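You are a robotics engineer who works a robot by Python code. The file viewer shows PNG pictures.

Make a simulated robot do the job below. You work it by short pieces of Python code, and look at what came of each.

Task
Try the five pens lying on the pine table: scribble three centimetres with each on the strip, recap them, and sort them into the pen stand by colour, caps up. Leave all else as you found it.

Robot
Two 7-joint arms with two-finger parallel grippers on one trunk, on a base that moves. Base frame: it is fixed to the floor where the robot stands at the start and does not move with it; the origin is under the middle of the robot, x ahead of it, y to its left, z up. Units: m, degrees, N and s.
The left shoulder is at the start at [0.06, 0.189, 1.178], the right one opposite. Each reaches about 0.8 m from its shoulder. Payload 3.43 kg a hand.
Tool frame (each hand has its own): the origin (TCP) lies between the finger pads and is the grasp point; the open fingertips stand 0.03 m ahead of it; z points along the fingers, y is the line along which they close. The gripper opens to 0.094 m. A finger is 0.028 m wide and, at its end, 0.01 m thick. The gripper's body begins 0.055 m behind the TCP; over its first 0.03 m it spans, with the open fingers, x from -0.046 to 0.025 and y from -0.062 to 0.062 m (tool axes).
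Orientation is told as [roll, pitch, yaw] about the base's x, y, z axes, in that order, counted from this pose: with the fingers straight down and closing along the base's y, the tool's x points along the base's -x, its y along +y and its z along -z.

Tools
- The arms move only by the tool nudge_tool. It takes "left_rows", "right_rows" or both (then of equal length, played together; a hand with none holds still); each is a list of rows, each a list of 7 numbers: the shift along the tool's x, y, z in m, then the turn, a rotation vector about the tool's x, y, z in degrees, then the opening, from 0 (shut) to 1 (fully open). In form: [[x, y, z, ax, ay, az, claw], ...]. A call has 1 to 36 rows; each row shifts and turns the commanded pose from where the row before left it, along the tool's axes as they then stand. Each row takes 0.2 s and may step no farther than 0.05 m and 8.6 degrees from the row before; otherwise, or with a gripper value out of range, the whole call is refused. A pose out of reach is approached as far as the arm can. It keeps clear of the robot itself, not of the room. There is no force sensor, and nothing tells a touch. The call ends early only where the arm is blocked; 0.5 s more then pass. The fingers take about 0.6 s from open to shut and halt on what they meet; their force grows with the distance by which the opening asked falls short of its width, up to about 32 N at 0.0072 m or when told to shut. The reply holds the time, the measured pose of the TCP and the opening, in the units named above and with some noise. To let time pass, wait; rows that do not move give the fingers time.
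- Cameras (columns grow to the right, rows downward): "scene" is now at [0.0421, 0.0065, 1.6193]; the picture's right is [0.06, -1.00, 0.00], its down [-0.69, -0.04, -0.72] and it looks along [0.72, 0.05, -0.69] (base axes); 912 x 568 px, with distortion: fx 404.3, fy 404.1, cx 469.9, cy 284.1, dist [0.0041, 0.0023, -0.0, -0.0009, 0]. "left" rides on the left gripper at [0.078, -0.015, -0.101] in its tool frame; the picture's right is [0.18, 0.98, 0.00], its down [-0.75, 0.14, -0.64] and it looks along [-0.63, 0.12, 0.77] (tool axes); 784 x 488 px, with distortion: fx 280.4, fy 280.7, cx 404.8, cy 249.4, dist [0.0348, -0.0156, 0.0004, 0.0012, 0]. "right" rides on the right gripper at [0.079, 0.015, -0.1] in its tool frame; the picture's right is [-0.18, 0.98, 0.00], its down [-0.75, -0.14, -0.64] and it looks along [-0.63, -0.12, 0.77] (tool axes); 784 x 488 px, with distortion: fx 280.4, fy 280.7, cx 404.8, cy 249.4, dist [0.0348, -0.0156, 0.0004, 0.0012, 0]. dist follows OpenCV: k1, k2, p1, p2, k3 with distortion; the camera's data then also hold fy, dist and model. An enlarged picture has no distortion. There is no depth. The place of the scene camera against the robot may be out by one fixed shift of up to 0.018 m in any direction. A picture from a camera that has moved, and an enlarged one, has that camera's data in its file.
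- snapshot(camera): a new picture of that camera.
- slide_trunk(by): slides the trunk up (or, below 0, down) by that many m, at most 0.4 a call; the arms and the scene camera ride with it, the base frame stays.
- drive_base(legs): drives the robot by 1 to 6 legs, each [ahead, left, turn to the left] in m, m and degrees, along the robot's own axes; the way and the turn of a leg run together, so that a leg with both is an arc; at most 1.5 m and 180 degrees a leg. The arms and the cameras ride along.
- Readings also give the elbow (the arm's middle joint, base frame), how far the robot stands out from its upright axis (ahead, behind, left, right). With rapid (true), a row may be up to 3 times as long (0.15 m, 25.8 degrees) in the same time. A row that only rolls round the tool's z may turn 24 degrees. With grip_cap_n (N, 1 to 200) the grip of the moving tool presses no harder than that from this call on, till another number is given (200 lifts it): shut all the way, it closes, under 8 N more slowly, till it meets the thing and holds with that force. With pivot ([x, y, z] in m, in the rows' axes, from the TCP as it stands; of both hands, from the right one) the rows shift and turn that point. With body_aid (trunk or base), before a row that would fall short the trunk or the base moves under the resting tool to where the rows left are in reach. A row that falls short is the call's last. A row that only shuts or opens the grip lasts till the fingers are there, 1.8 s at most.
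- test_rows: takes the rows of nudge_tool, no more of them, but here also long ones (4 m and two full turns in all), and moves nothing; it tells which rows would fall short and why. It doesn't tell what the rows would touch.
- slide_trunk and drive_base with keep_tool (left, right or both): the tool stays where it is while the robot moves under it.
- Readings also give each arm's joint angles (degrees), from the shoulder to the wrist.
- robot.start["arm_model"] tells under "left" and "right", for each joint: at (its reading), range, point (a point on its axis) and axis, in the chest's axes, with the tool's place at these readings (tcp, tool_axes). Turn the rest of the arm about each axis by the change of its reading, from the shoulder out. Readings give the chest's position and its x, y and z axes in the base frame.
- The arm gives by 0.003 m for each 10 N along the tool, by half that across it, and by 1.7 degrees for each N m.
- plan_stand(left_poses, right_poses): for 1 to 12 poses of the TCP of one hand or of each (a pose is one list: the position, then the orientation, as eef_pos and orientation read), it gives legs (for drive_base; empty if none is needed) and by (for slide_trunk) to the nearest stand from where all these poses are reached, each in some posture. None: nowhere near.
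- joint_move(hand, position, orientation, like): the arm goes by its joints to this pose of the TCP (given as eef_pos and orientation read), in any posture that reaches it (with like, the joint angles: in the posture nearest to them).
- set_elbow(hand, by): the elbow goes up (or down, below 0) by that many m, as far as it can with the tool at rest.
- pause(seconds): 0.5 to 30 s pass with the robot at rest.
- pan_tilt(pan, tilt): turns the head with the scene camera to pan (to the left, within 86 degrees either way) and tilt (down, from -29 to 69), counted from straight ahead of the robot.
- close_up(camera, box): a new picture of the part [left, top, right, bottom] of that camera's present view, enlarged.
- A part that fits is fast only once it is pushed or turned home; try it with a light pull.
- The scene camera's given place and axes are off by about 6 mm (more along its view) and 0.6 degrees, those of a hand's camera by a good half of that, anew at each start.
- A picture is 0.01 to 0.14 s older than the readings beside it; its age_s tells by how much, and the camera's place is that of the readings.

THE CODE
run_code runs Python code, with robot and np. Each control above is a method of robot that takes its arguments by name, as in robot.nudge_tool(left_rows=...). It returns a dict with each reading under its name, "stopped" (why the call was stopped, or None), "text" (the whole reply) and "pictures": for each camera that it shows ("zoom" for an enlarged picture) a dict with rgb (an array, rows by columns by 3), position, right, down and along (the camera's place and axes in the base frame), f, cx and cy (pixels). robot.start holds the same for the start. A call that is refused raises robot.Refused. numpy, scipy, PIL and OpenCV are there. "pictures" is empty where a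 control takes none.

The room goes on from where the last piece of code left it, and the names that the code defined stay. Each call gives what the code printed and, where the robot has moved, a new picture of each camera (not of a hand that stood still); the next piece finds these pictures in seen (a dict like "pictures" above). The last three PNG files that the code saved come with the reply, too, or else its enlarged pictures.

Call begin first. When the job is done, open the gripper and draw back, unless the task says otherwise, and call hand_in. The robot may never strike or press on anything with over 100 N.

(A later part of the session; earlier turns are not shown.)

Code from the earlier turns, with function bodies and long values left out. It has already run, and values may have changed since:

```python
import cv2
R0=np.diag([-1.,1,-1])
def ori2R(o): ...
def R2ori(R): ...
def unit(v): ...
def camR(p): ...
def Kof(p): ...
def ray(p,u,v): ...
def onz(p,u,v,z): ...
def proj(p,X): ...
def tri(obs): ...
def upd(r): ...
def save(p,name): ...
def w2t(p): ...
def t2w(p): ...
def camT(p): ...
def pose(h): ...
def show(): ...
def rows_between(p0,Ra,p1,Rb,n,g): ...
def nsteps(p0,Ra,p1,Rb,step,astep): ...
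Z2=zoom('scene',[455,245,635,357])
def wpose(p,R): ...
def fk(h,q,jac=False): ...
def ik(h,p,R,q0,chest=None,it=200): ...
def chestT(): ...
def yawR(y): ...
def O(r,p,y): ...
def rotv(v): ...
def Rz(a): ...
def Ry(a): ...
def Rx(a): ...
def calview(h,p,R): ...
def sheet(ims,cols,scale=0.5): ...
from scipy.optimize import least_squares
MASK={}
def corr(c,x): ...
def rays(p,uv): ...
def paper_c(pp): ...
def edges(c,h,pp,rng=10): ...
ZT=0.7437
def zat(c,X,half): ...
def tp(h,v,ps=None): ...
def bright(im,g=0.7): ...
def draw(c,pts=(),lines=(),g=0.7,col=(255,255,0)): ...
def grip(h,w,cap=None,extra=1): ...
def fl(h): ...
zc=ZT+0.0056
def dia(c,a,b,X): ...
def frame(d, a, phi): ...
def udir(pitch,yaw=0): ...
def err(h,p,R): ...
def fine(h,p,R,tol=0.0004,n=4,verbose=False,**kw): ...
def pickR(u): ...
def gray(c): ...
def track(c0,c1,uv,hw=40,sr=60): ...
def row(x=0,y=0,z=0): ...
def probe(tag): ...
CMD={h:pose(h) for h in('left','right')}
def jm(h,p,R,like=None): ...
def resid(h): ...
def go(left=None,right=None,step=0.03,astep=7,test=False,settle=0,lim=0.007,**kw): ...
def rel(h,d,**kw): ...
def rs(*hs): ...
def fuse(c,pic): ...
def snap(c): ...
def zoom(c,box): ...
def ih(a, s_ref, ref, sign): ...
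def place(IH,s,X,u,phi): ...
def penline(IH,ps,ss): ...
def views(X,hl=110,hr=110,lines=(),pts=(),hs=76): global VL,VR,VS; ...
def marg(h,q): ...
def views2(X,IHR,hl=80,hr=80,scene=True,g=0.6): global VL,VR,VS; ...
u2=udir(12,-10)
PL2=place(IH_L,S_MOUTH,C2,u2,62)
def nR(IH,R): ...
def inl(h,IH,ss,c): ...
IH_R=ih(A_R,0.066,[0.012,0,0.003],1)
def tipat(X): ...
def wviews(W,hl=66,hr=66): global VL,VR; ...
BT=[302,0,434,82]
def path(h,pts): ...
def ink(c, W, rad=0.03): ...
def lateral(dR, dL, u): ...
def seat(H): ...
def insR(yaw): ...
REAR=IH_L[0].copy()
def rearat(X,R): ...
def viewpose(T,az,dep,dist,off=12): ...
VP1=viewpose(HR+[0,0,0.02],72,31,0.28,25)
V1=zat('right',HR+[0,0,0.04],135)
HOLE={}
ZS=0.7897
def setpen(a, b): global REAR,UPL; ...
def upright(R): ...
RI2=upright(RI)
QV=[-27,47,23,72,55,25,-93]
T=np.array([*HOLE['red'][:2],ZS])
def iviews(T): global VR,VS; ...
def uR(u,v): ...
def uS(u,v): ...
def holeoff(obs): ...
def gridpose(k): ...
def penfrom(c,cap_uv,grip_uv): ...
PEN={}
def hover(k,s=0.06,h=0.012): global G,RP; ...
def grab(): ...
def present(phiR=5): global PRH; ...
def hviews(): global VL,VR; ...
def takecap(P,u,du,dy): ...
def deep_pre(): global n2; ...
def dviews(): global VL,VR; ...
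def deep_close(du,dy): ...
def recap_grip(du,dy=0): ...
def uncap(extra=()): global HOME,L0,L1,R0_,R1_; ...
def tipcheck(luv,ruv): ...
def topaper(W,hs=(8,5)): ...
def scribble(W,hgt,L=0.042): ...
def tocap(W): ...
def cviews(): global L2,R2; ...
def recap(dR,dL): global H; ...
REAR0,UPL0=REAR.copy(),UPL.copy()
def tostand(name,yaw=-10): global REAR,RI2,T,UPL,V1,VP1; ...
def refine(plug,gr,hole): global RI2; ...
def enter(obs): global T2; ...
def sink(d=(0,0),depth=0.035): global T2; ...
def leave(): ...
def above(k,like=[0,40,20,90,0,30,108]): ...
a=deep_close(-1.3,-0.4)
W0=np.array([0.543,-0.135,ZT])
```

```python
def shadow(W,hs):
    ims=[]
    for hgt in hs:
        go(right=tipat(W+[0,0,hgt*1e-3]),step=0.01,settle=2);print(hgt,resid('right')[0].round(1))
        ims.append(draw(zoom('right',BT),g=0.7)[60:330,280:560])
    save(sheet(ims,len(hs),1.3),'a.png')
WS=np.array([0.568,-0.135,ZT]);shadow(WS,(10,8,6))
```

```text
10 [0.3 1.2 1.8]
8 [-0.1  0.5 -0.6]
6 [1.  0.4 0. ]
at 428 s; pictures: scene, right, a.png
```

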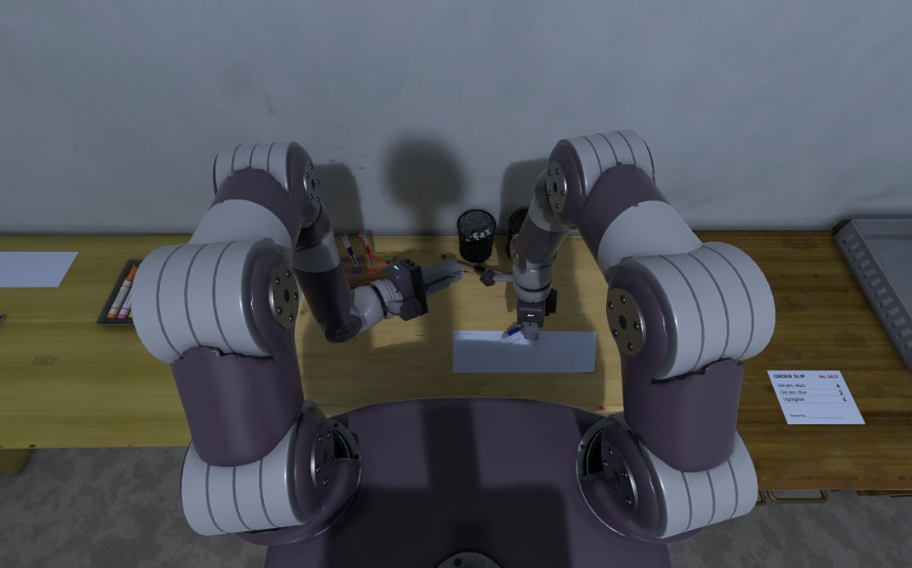

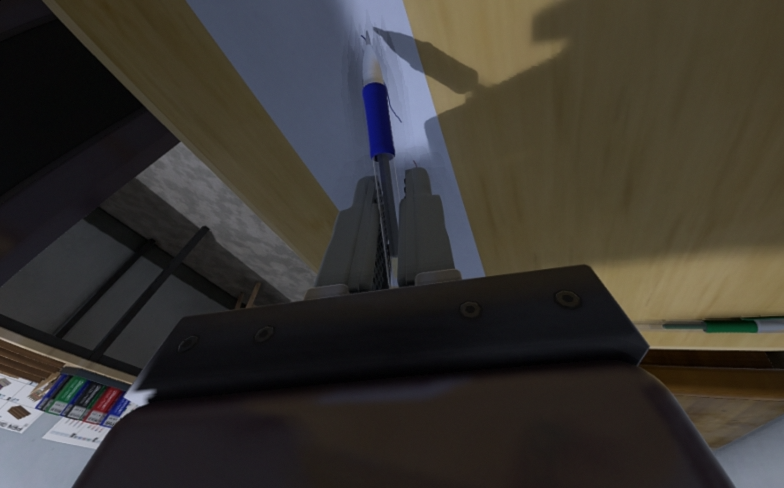

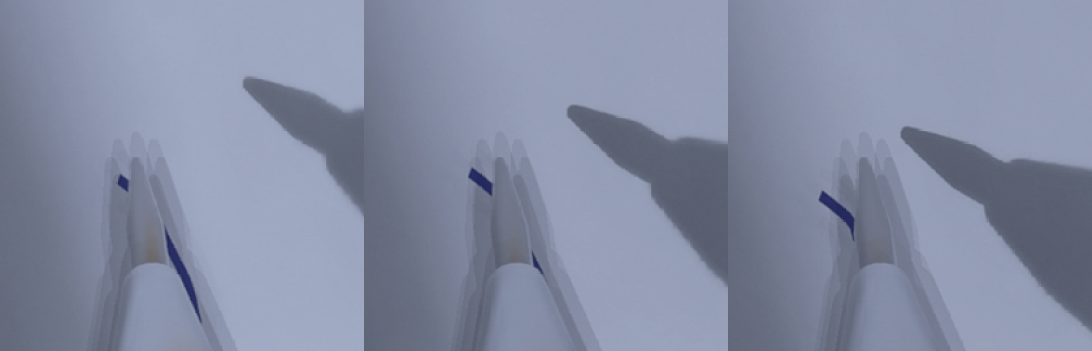

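```python
go(right=tipat(W0+[0,0,0.007]),step=0.01,settle=1)
res=scribble(W0,0.0011,0.039)
if res and max(r[1] for r in res)>33: tocap(W0)
```

```text
end of stroke [ 0.3 -0.7  1.3]
ink [(array([ 0.5423, -0.1554,  0.7437]), np.float64(36.3), np.float64(38.3))]
left resid [ 1.5 -0.8 -0. ] [-0.03 -0.2   0.26] w 0.0097 q [5.5, 42.5, 47.0, 103.3, -60.2, -83.8, 106.2]
right resid [0.5 0.7 0.3] [-0.32  0.06  0.19] w 0.0126 q [0.0, 10.0, 56.0, 90.5, 61.2, 38.4, 48.7]
at 440 s; pictures: scene, right, b.png, a.png
```

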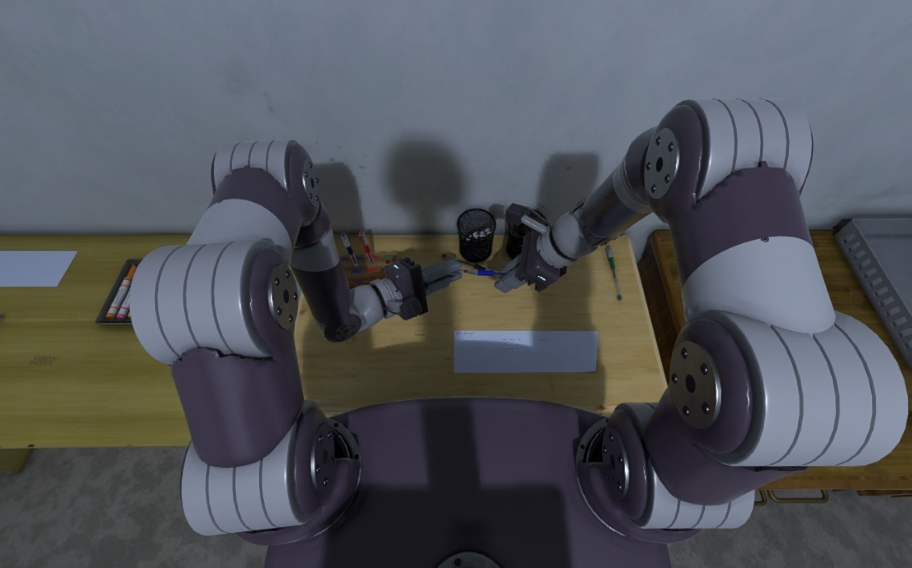

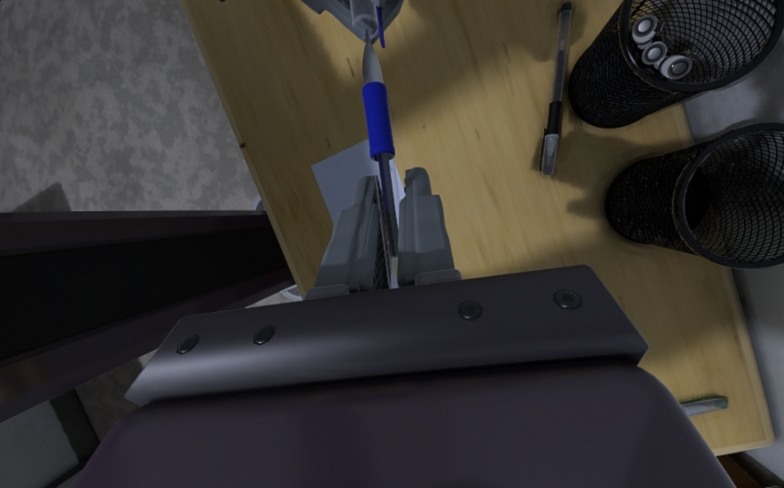

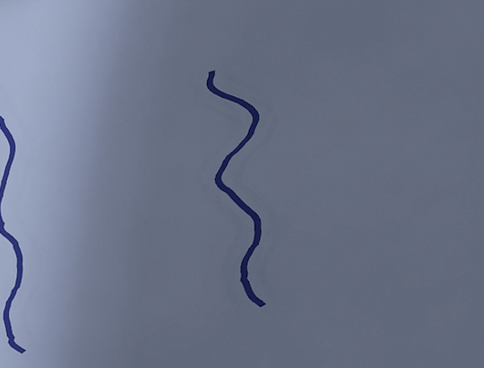

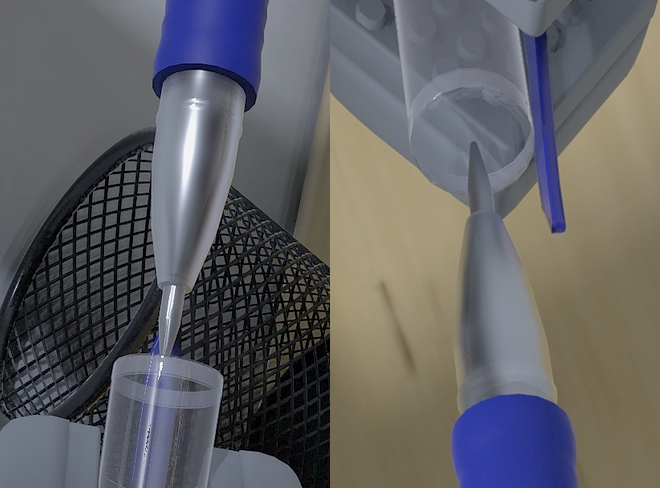

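```python
recap(0.1,-0.6)
```

```text
-4 along [-0.4, 1.3] 0.0097 0.0126
0 along [-0.1, 0.9] 0.0097 0.0126
6 along [1.9, -3.3] 0.0097 0.0126
-2 along [0.2, 2.4] 0.0097 0.0126
0.5 along [1.4, 0.4] 0.0097 0.0126
at 447 s; pictures: scene, right, a.png
```

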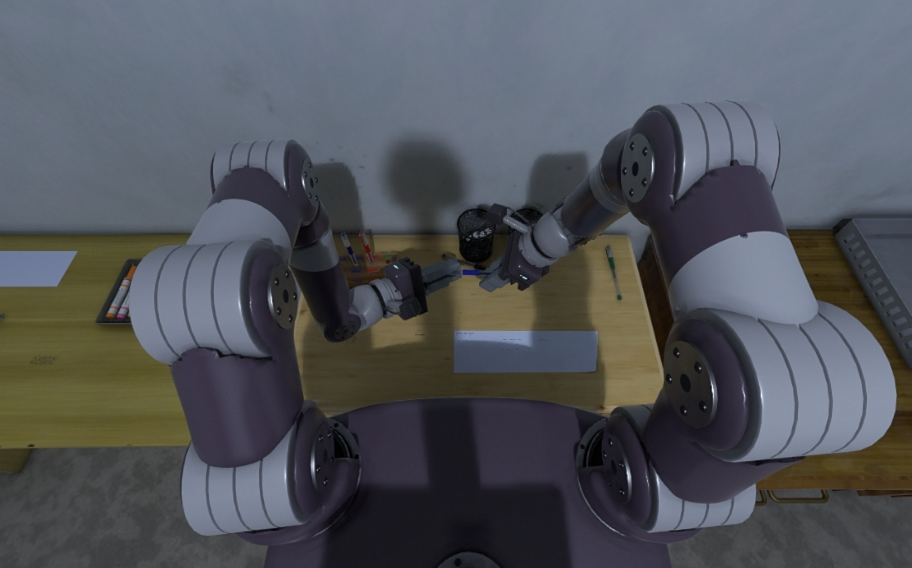

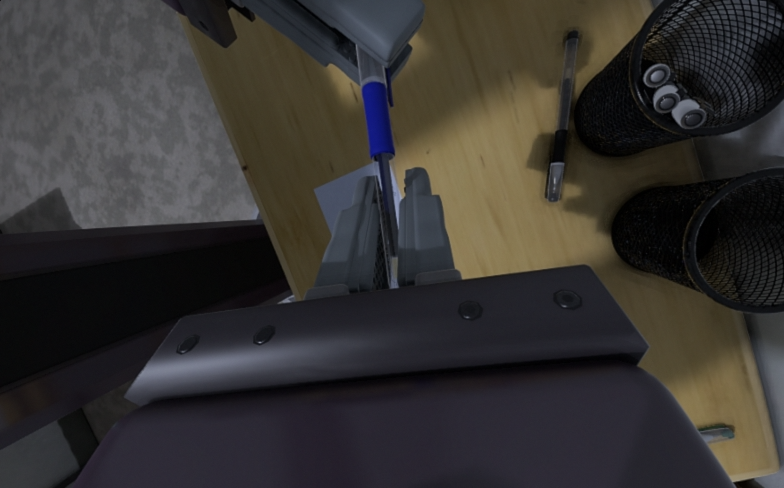

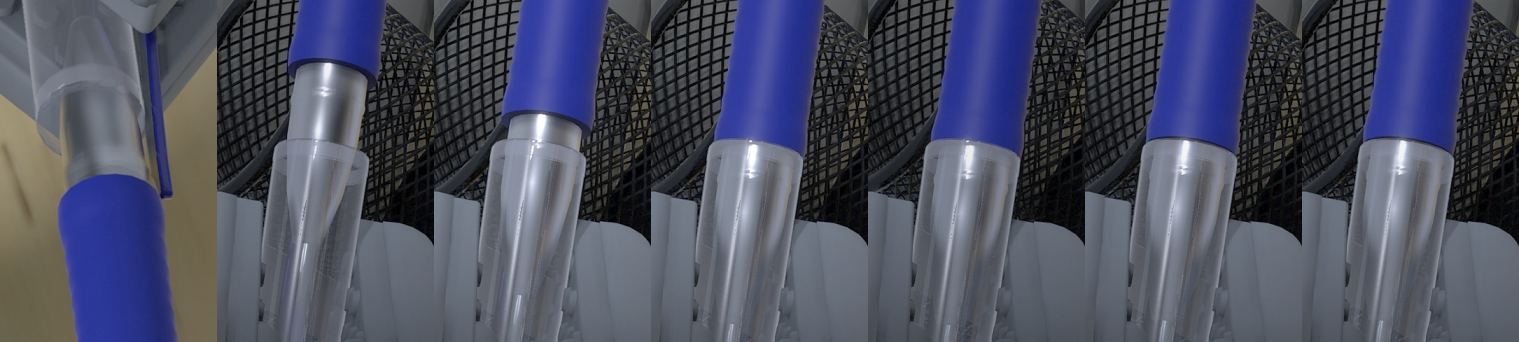

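```python
def tostand(name,yaw=-10,dist=0.28,az=72):
    global T,RI2,REAR,UPL,V1,VP1
    REAR,UPL=REAR0.copy(),UPL0.copy()
    grip('right',0.026);n=nR(IH_R,CMD['right'][1])
    rel('right',n*0.05,step=0.01);rel('right',[0,-0.08,0.02])
    T=np.array([*HOLE[name][:2],ZS]);RI2=upright(insR(yaw))
    go(left=(CMD['left'][0]+np.array([-0.02,0.12,0.04]),None))
    go(left=rearat(T+[-0.085,0,0.05],RI2))
    go(left=rearat(T+[0,0,0.03],RI2),step=0.02);go(left=rearat(T+[0,0,0.014],RI2),step=0.01)
    VP1=viewpose(T+[0,0,0.02],az,31,dist,25);print('viewer',VP1[0])
    go(right=([0.60,-0.15,1.0],Rz(-20)@R0))
    go(right=([0.62,-0.05,0.99],Rz(60)@R0));grip('right',0.094)
    pre=VP1[0]+np.array([-0.03,-0.02,0.04]);jm('right',pre,VP1[1],ik('right',pre,VP1[1],QV)[0]);go(right=VP1,settle=2);rs()
    V1=zat('right',T+[0,0,0.045],135*0.28/dist);ln=np.array([CMD['left'][0]+CMD['left'][1]@(REAR+UPL*s) for s in(0.003,0.085)])
    save(draw(V1,list(ln)+[T])[:,200:600],'a.png');print('markers',proj(V1,ln)-[200,0],proj(V1,T)-[200,0])
tostand('blue2',-10,0.32,70)
```

```text
viewer [0.6843 0.0821 0.9353]
left resid [-0.7  0.2 -0.4] [-0.3  -0.12 -0.17] w 0.0097 q [23.8, 13.9, 59.9, 86.3, -49.6, -34.5, 19.9]
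right resid [-1.2 -1.  -0.8] [-0.04  0.19  0.01] w 0.094 q [-30.6, 29.6, 48.3, 64.1, 64.5, 22.9, -96.2]
markers [[183.9074 165.1602]
 [215.1711 402.9042]] [178.0198 120.3882]
at 468 s; pictures: scene, right, left, a.png
```

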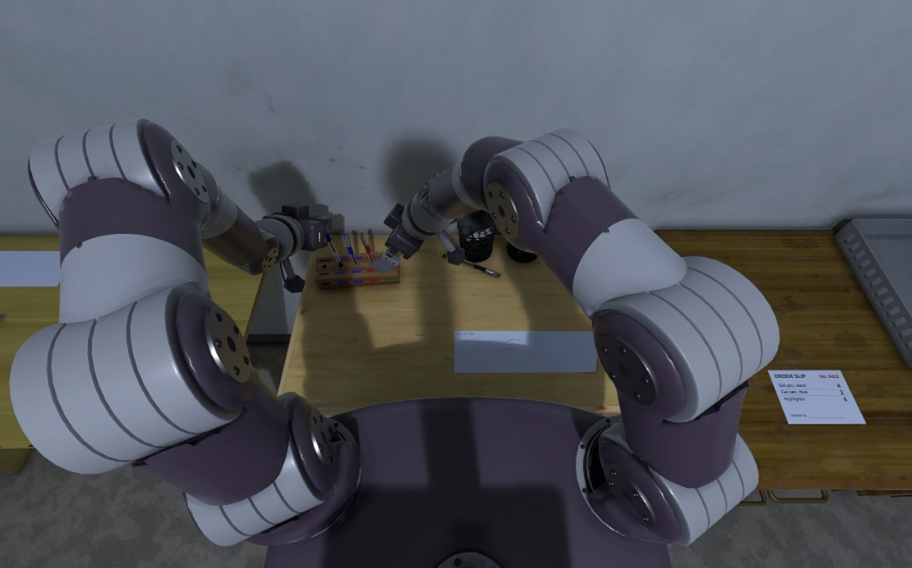

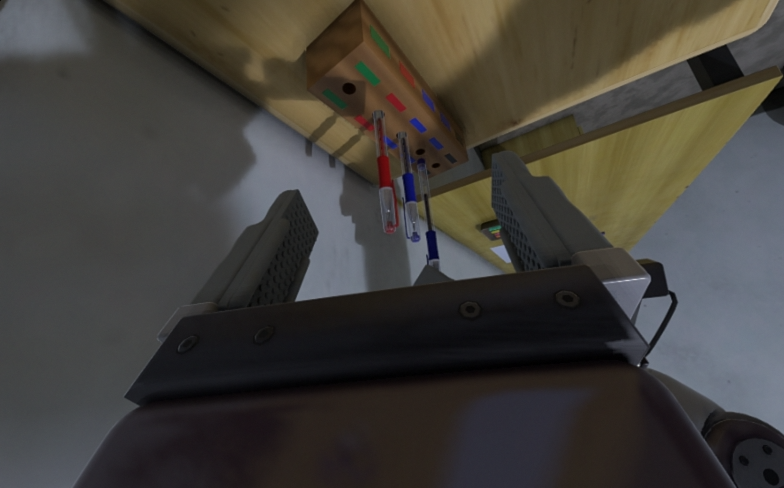

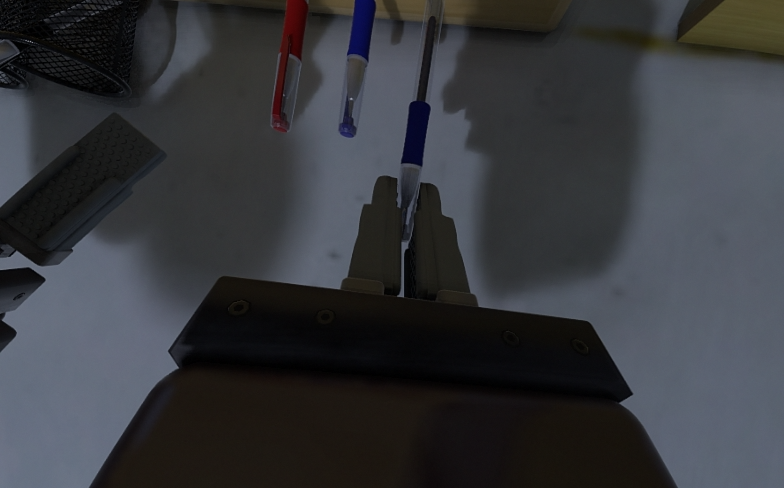

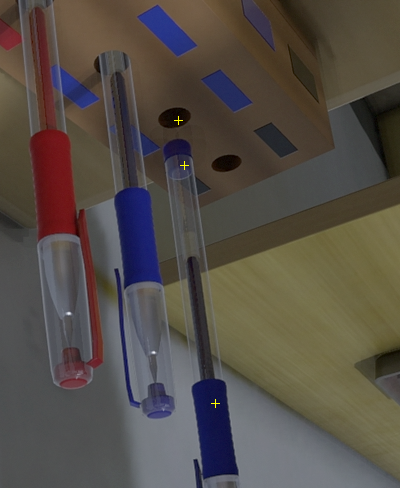

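```python
refine((178,154),(209,387),(175,118))
```

```text
rear change [ 0.6 -0.1 -3.5] tilt [-0.18 -0.18]
left resid [-1.6 -0.8  0.1] [-0.12 -0.3  -0.17] w 0.0097 q [23.8, 14.8, 60.6, 85.5, -48.7, -35.0, 18.8]
at 470 s; pictures: scene, left, a.png
```

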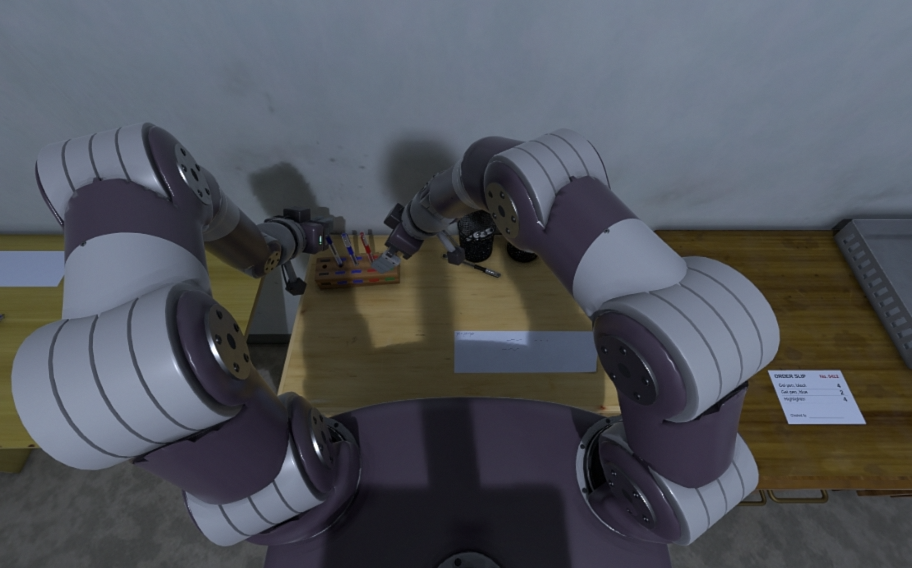

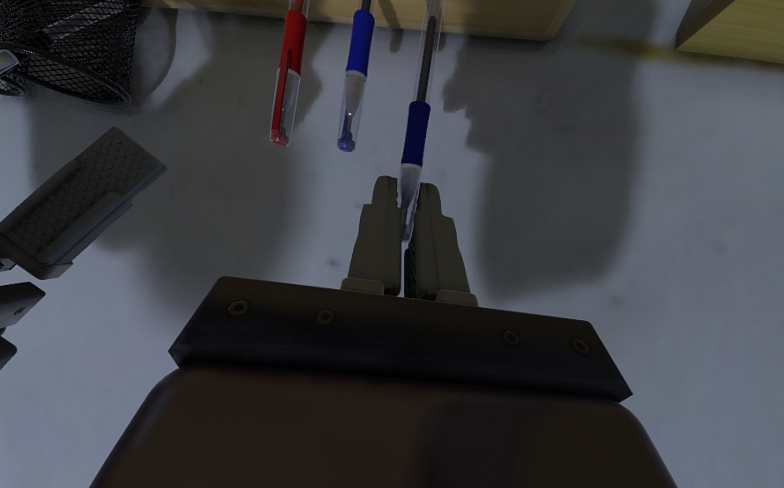

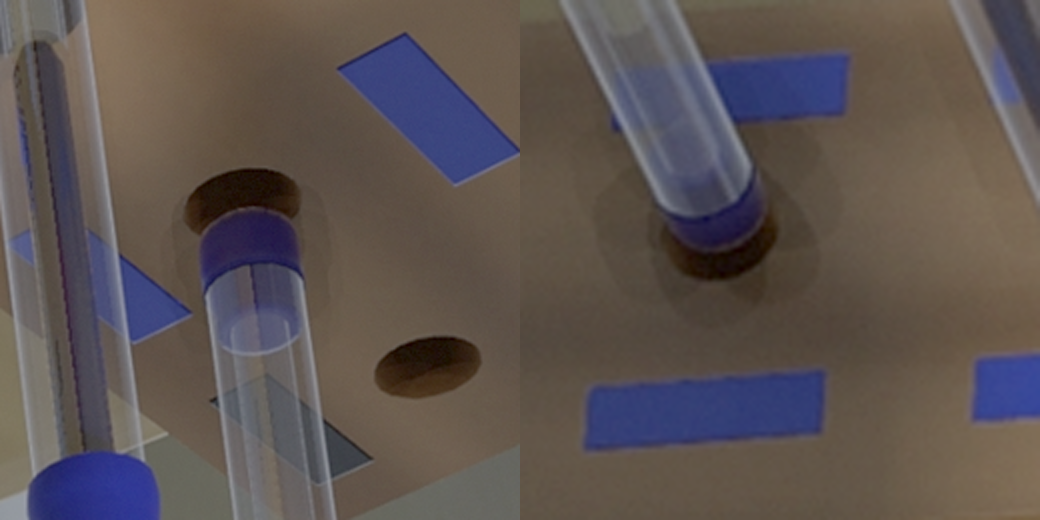

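```python
enter([(uR(243,204),uR(255.5,290),uR(284.5,519)),(uS(719,233),uS(617,0),uS(706,185))])
```

```text
[0.7086 1.3851 0.    ]
left resid [-0.7  1.4  0.6] [-0.12 -0.3  -0.17] w 0.0097 q [24.1, 15.6, 60.4, 85.0, -49.1, -35.1, 18.8]
left resid [-1.  -0.   0.3] [-0.12 -0.3  -0.17] w 0.0097 q [24.0, 16.3, 60.8, 84.4, -48.5, -35.4, 18.2]
at 473 s; pictures: scene, left, a.png
```

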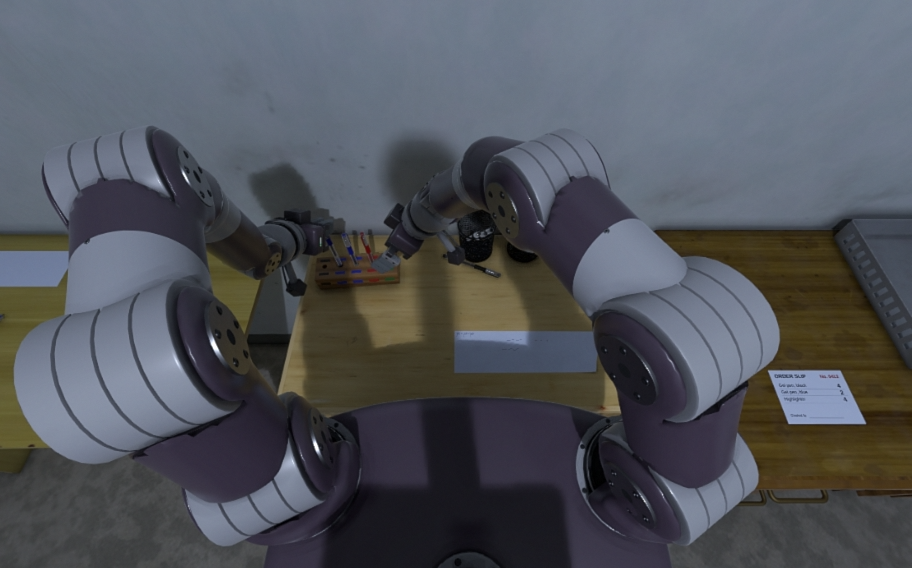

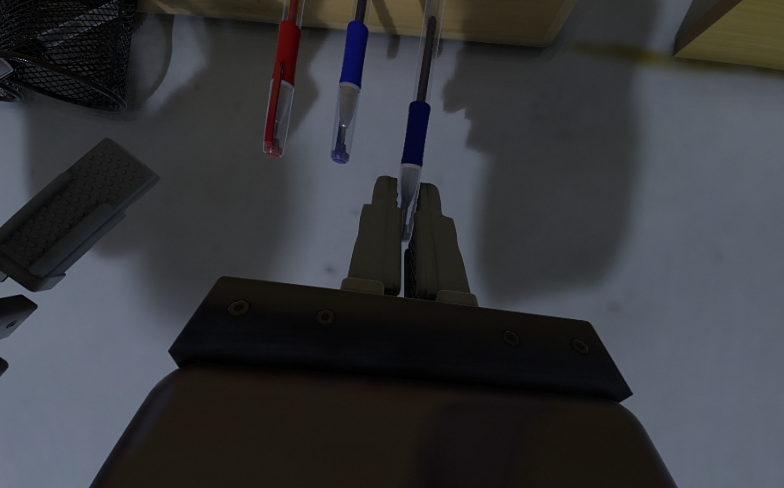

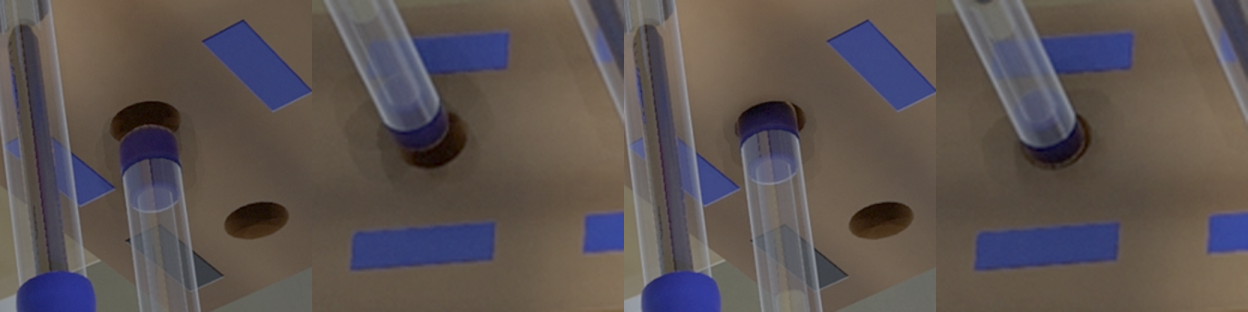

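```python
sink((-0.5,-0.6),0.036)
```

```text
-0.008 [ 0.4 -0.   0.3]
-0.016 [ 0.5  0.2 -0.8]
-0.026 [-0.4 -0.5  0.1]
-0.036 [-0.9 -1.2 -0.7]
left resid [-0.9 -1.2 -0.6] [-0.16  0.21 -0.22] w 0.0165 q [23.9, 21.6, 62.8, 80.0, -45.7, -36.9, 14.9]
at 478 s; pictures: scene, left, a.png
```

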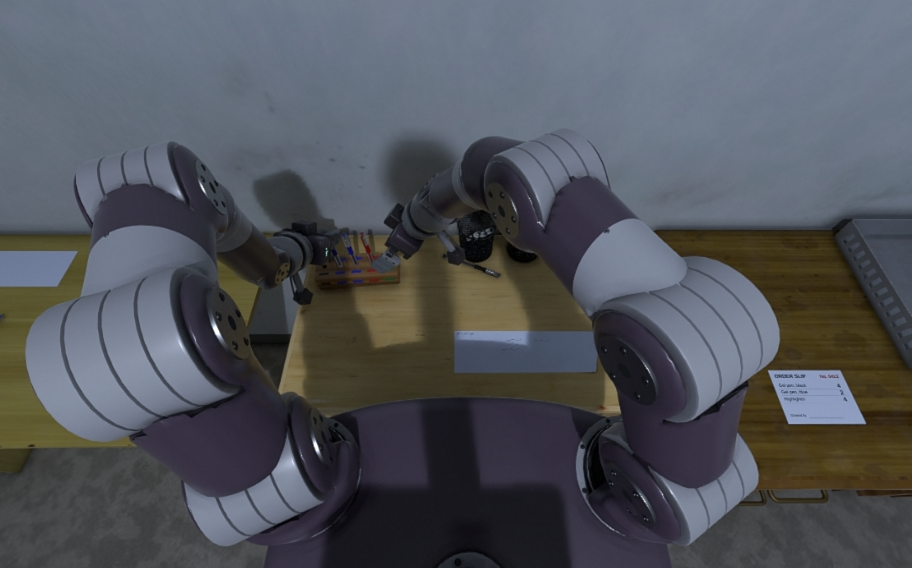

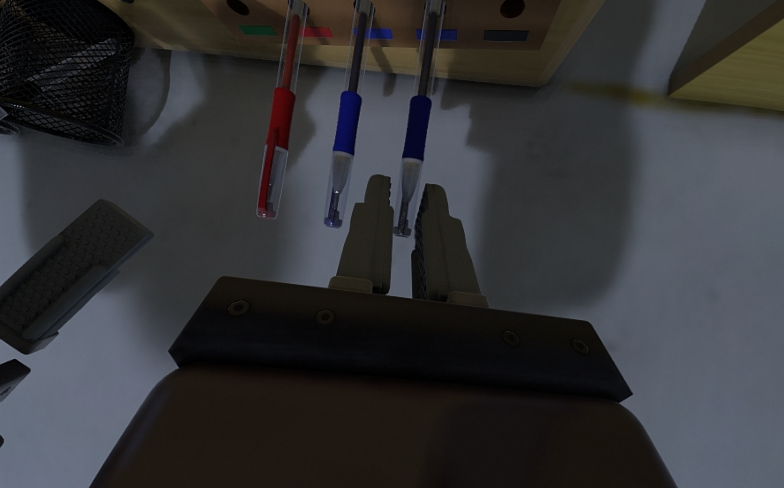

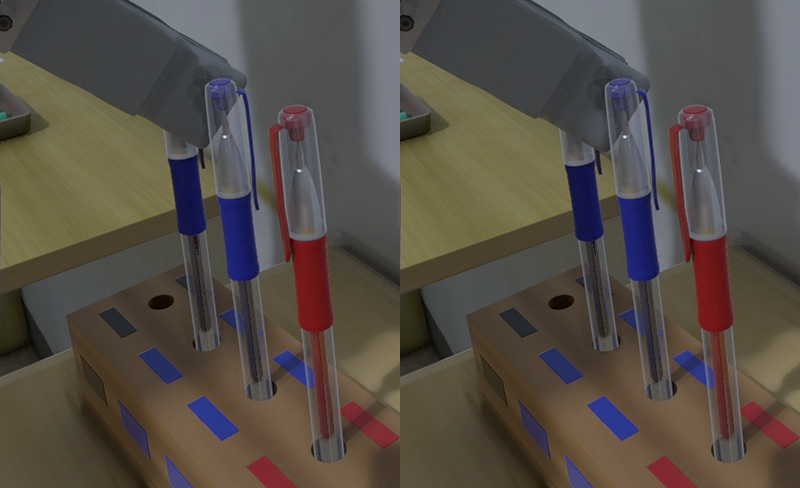

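```python
leave()
go(right=([0.68,-0.08,0.93],R0),settle=1);grip('right',0.094);B1=zat('right',[0.78,-0.08,0.79],190)
go(right=([0.66,-0.06,0.92],Rz(-70)@R0),settle=1);B2=zat('right',[0.77,-0.07,0.80],210)
B3=zat('scene',[0.78,-0.07,0.79],76)
save(sheet([draw(B1),draw(B2)],2,1),'a.png');save(draw(B3),'b.png');rs('right')
```

```text
right resid [-1.2  0.1  0.7] [-0.38  0.18 -0.1 ] w 0.0939 q [-25.9, 42.6, 13.6, 91.5, -0.4, 32.4, 97.1]
at 492 s; pictures: scene, right, left, a.png, b.png
```

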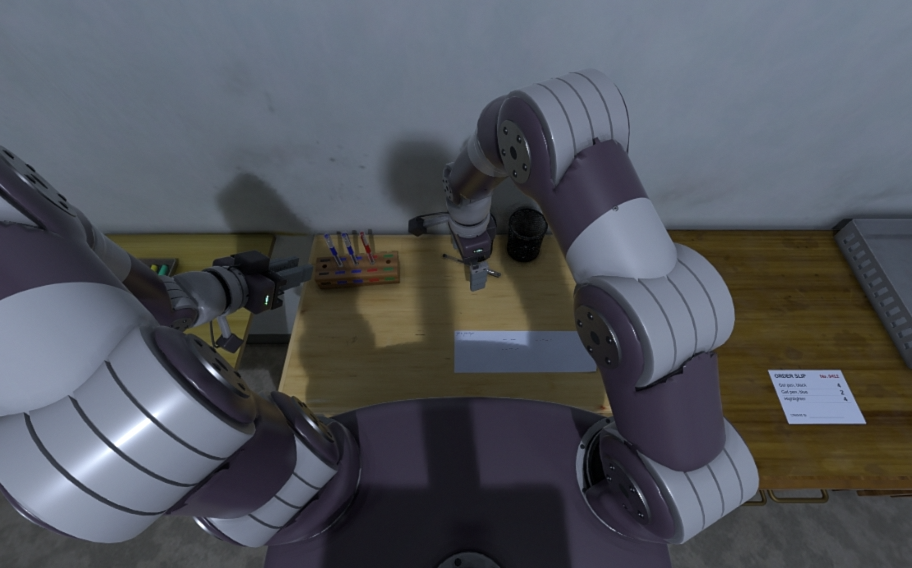

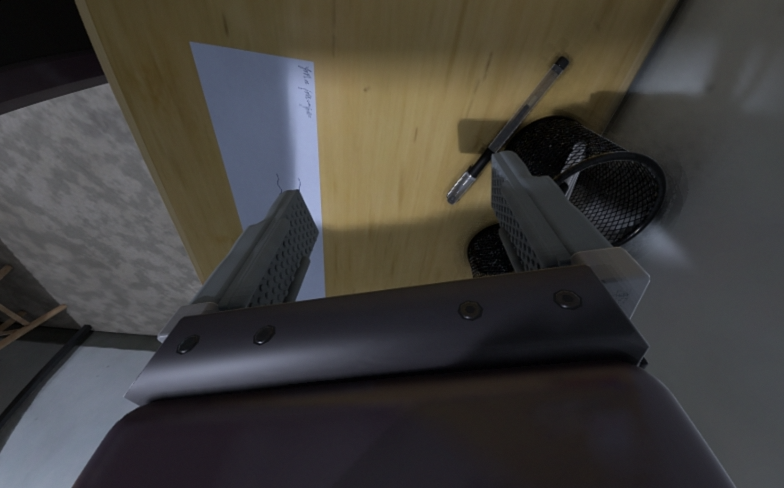

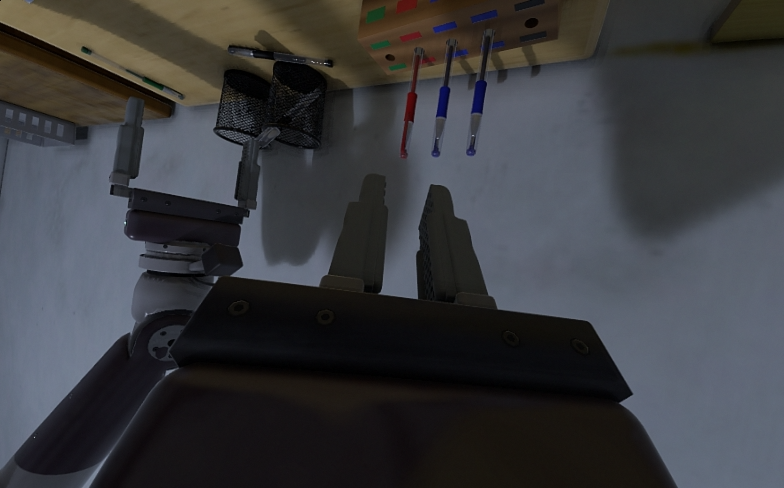

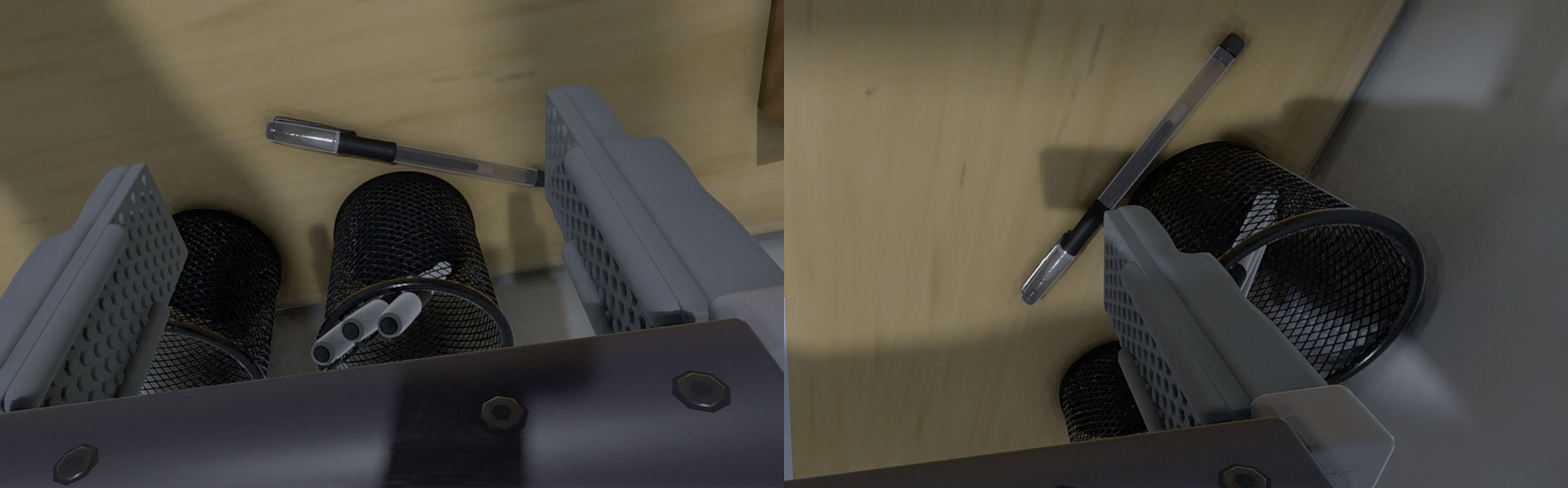

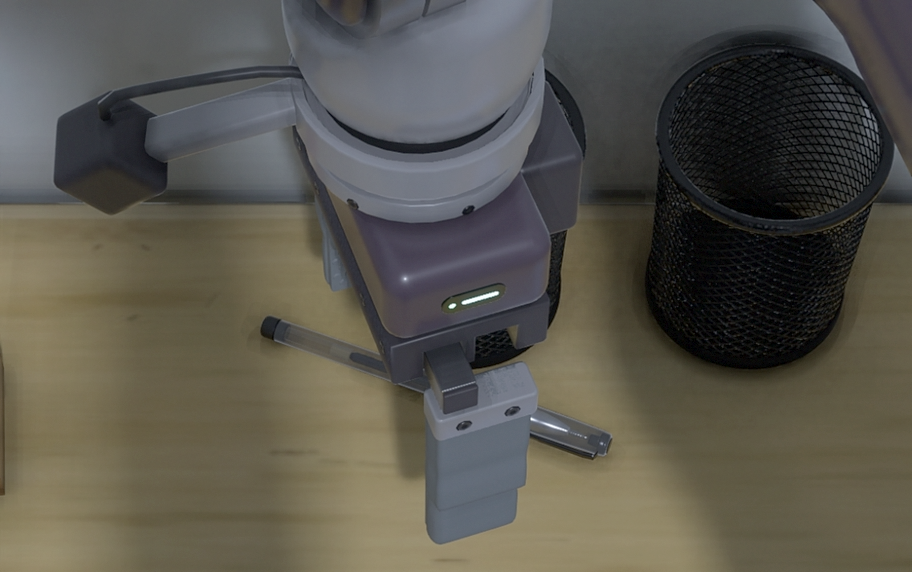

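```python
rim=[(B1,u,v) for u,v in[(326,325),(350,300),(420,284),(478,300),(505,335)]]+[(B2,u-784,v) for u,v in[(1228,260),(1280,226),(1350,216),(1408,245),(1416,280),(1392,332),(1340,376)]]
def f(x): return [np.linalg.norm(onz(*o,x[2])[:2]-x[:2])-x[3] for o in rim]
s=least_squares(f,[0.81,-0.075,0.84,0.04]);CUP=s.x;print('rim',CUP,np.abs(s.fun).max())
for a,b in(((390,326),(222,152)),((352,329),(249,152)),((321,354),(271,139))): print('cup pen top',tri([(B1,*a),(Z2,*b)]))
e1=onz(B1,266,129,zc);e2=onz(B2,1025-784,301,zc);r2=onz(B2,1238-784,36,zc);g1=onz(B1,396,153,zc)
print(e1,e2,r2,g1)
u=unit((e1+e2)/2-r2);PEN['black']=(r2,u);print(u,np.linalg.norm(e2-r2))
d=np.r_[CUP[:2],zc]-r2;print('cup centre along',d@u,'aside',np.cross(u,d)[2])
print('foot',onz(B1,400,172,ZT),onz(B2,1215-784,142,ZT))
```

```text
rim [ 0.806  -0.077   0.8418  0.0426] 0.0008369586530615966
cup pen top (array([ 0.7788, -0.0803,  0.8525]), array([0.0029, 0.0029]))
cup pen top (array([ 0.7516, -0.0909,  0.8818]), array([0.0031, 0.0031]))
cup pen top (array([ 0.7556, -0.1025,  0.8881]), array([0.003, 0.003]))
[ 0.7267 -0.1364  0.7493] [ 0.7252 -0.1374  0.7493] [0.7805 0.0032 0.7493] [ 0.7518 -0.0735  0.7493]
[-0.3631 -0.9318  0.    ] 0.1511028614536506
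cup centre along 0.06550782174599343 aside 0.05285461747707555
foot [ 0.7662 -0.0734  0.7437] [ 0.7944 -0.0389  0.7437]
at 492 s; pictures: none, as the robot has not moved
```

```python
go(right=([0.58,-0.25,0.97],Rz(-30)@R0));grip('right',0.022)
wa=snap('left');rel('left',[0.0,-0.12,0.02],settle=2);wb=snap('left')
sift=cv2.SIFT_create(contrastThreshold=0.004)
def feats(c): return sift.detectAndCompute(cv2.createCLAHE(3,(4,4)).apply(cv2.cvtColor(c['rgb'],cv2.COLOR_RGB2GRAY)),(1-MASK['left'])*255)
(k1,d1),(k2,d2)=feats(wa),feats(wb);Pw=[]
for m,n in cv2.BFMatcher().knnMatch(d1,d2,k=2):
    if m.distance<0.8*n.distance:
        X,e=tri([(wa,*k1[m.queryIdx].pt),(wb,*k2[m.trainIdx].pt)])
        if e.max()<0.001 and X[0]>0.8 and X[2]>0.77: Pw.append(X)
print(np.array(Pw).round(3))
r0,u=PEN['black'];RB=frame(u,65,4)
corner=np.array([-0.014,0,0.03]);Pc=r0+u*0.006;Pc[2]=ZT+0.0015
PB=Pc-RB@corner;print(PB,R2ori(RB),'wrist',PB-RB[:,2]*0.205)
for q0 in([0,70,10,55,20,50,40],[0,70,10,55,-150,-55,-120],[0,70,10,55,150,-55,-120]):
    for dx in(0,0.04):
        c=chestT()[0]+[dx,0,0];q,e=ik('left',PB,RB,q0,chest=c);print(dx,q.round(),round(e,4))
print(c)
```

```text
[[ 0.828 -0.977  0.779]
 [ 0.87  -0.756  1.24 ]
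 [ 0.858 -0.641  1.396]
 [ 0.82  -0.568  0.776]
 [ 0.873 -0.611  1.068]
 [ 0.86  -0.596  0.852]
 [ 0.891 -0.656  0.855]
 [ 0.866 -0.582  0.884]
 [ 0.859 -0.517  0.882]
 [ 0.865 -0.511  0.943]
 [ 0.858 -0.472  0.856]
 [ 0.851 -0.205  0.851]
 [ 0.831 -0.039  0.846]
 [ 0.848 -0.006  0.799]
 [ 0.85   0.006  0.811]
 [ 0.853  0.008  0.816]
 [ 0.847  0.217  0.916]
 [ 0.845  0.222  0.922]
 [ 0.846  0.225  0.903]
 [ 0.847  0.229  0.874]
 [ 0.847  0.229  0.874]
 [ 0.85   0.228  0.862]
 [ 0.848  0.235  0.88 ]
 [ 0.847  0.235  0.87 ]]
[ 0.7762 -0.0016  0.7782] [-4.412  24.9349 66.8471] wrist [0.7956 0.0839 0.9636]
0 [-4. 88.  3. 46. 32. 52. 50.] 0.0
0.04 [-5. 77.  9. 61. 39. 43. 41.] 0.0
0 [  -4.   85.    9.   42. -148.  -53. -129.] 0.0
0.04 [  -5.   73.   19.   54. -142.  -44. -137.] 0.0
0 [  -5.   93.   -9.   41.  163.  -62. -123.] 0.2459
0.04 [  -5.   85.   -8.   59.  163.  -52. -130.] 0.2572
[ 0.2506 -0.0641  1.164 ]
at 497 s; pictures: scene, right, left
```

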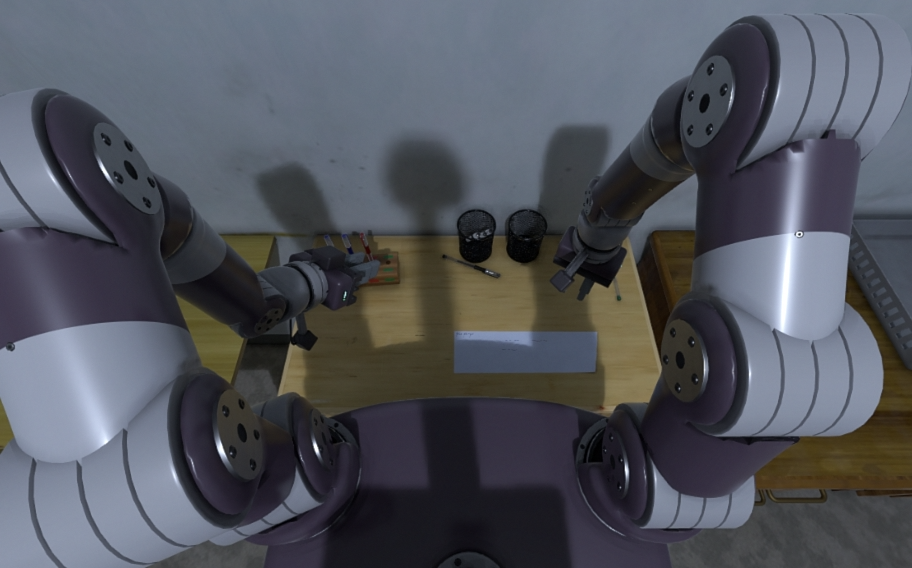

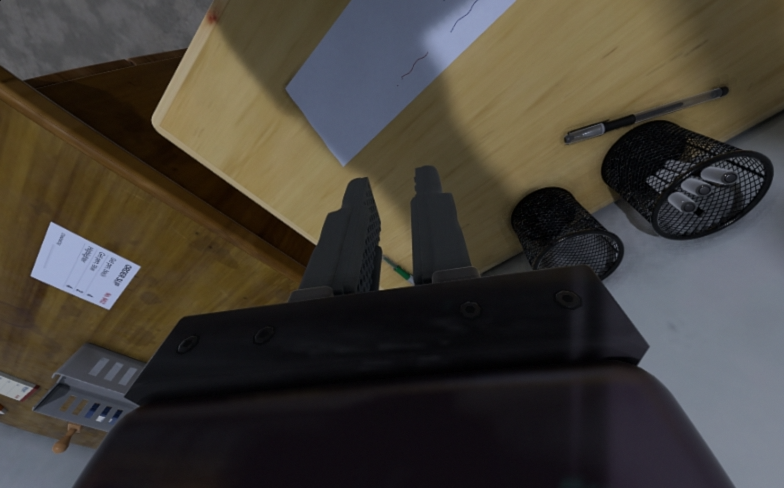

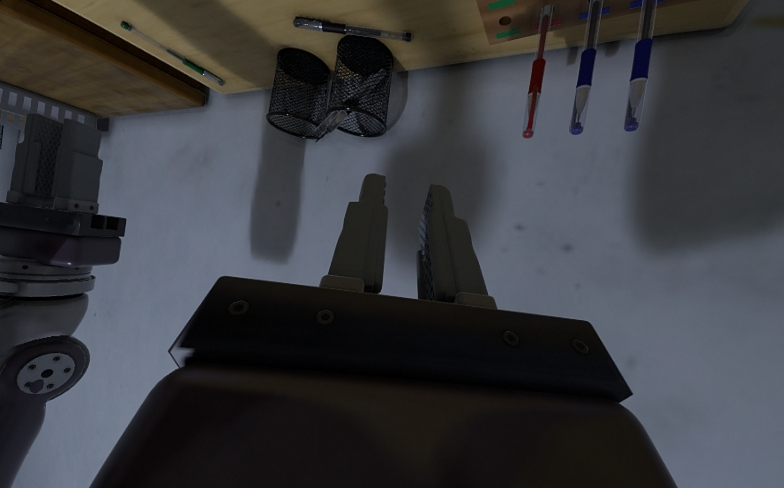

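```python
RB=frame([0,-1,0],65,4)
Pc=np.array([0.7775,-0.003,ZT+0.002]);PB=Pc-RB@corner;print(PB,'wrist',PB-RB[:,2]*0.205)
print(ik('left',PB,RB,[0,80,5,55,35,45,55]))
go(left=([0.55,0.12,1.05],None));grip('left',0.024)
pre=np.array([0.58,0.05,1.03]);q,e=ik('left',pre,RB,[0,30,20,100,50,35,40]);print(q,e)
jm('left',pre,RB,q);rs('left')
go(left=([0.68,0.0,0.90],RB));go(left=(PB+[-0.04,0,0.07],RB));go(left=(PB+[0,0,0.06],RB),step=0.015);go(left=(PB+[0,0,0.025],RB),step=0.01,settle=2);rs('left')
c=zat('left',Pc+[0,-0.02,0],200);d=zat('right',[0.78,-0.03,0.82],170)
fp=[np.array(l)-[0,0,0.025] for l in fl('left')]
save(sheet([draw(c,[Pc],fp),draw(d,[Pc])[::-1,::-1]],2,1),'a.png')
```

```text
[ 0.7752 -0.003   0.7787] wrist [0.7622 0.0836 0.9641]
(array([-5.5013, 78.3014,  9.8988, 57.2076, 43.8576, 36.8761, 57.7233]), np.float64(2.0876147020885136e-16))
[  1.595   13.458   17.0361 122.274   48.7002  34.4293  44.2801] 1.2663671900489286e-16
left resid [ 0.6 -1.  -0.6] [0.14 0.19 0.17] w 0.024 q [1.5, 5.5, 33.3, 112.9, 47.4, 35.0, 46.0]
left resid [ 1.2  1.4 -0.5] [0.34 0.09 0.12] w 0.024 q [-5.5, 68.5, 19.0, 55.9, 41.9, 38.2, 60.1]
at 506 s; pictures: scene, left, a.png
```

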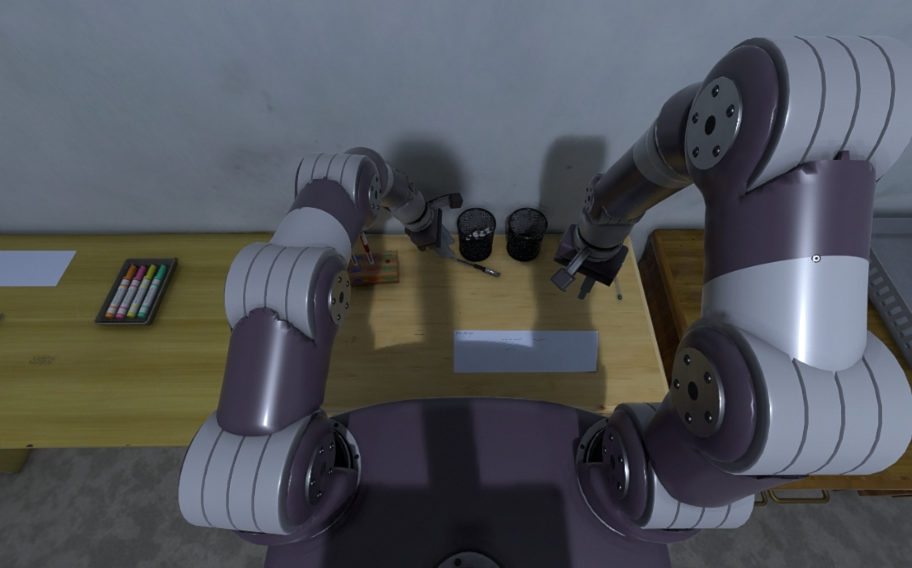

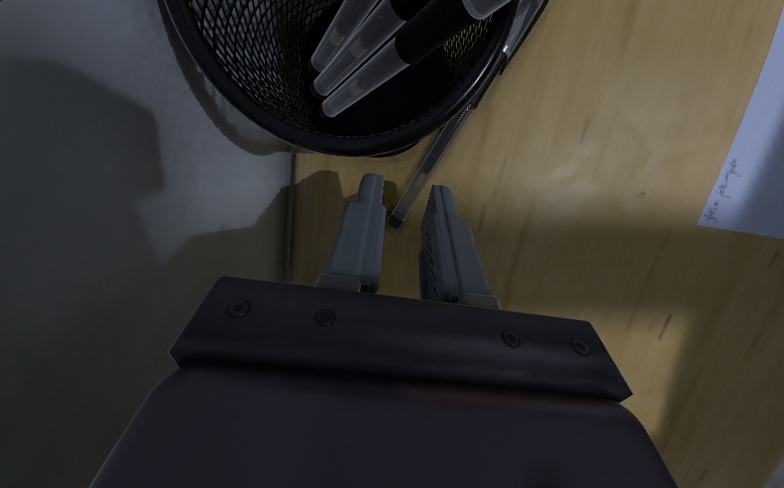

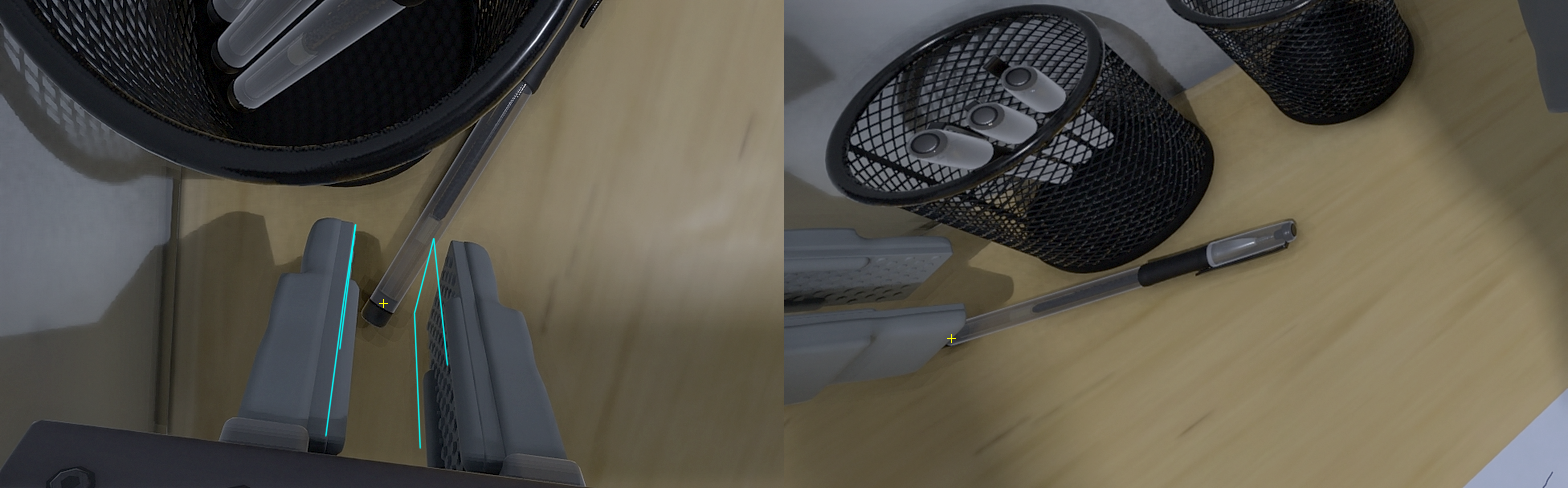

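```python
grip('left',0.028);PB=PB+[-0.002,0,0]
go(left=(PB+[0,0,0.008],RB),step=0.006);go(left=(PB,RB),step=0.004,settle=1);rs('left')
a=draw(zoom('left',[250,80,560,273]))
go(left=(PB+[-0.05,0,0],RB),step=0.005,settle=2);rs('left')
c=zoom('left',[250,80,560,273]);d=zat('right',[0.74,-0.05,0.78],170)
save(sheet([a[:,150:650],draw(c)[:,150:650],draw(d)[::-1,::-1][:,100:600]],3,1),'a.png')
```

```text
left resid [-0.1 -0.9 -0. ] [0.34 0.18 0.07] w 0.0279 q [-5.5, 72.6, 18.8, 53.1, 42.8, 37.4, 59.1]
left resid [ 2.2 -1.1  1.2] [ 0.34  0.18 -0.03] w 0.0273 q [-6.1, 61.3, 30.1, 62.9, 53.9, 30.5, 46.2]
at 512 s; pictures: scene, left, a.png
```

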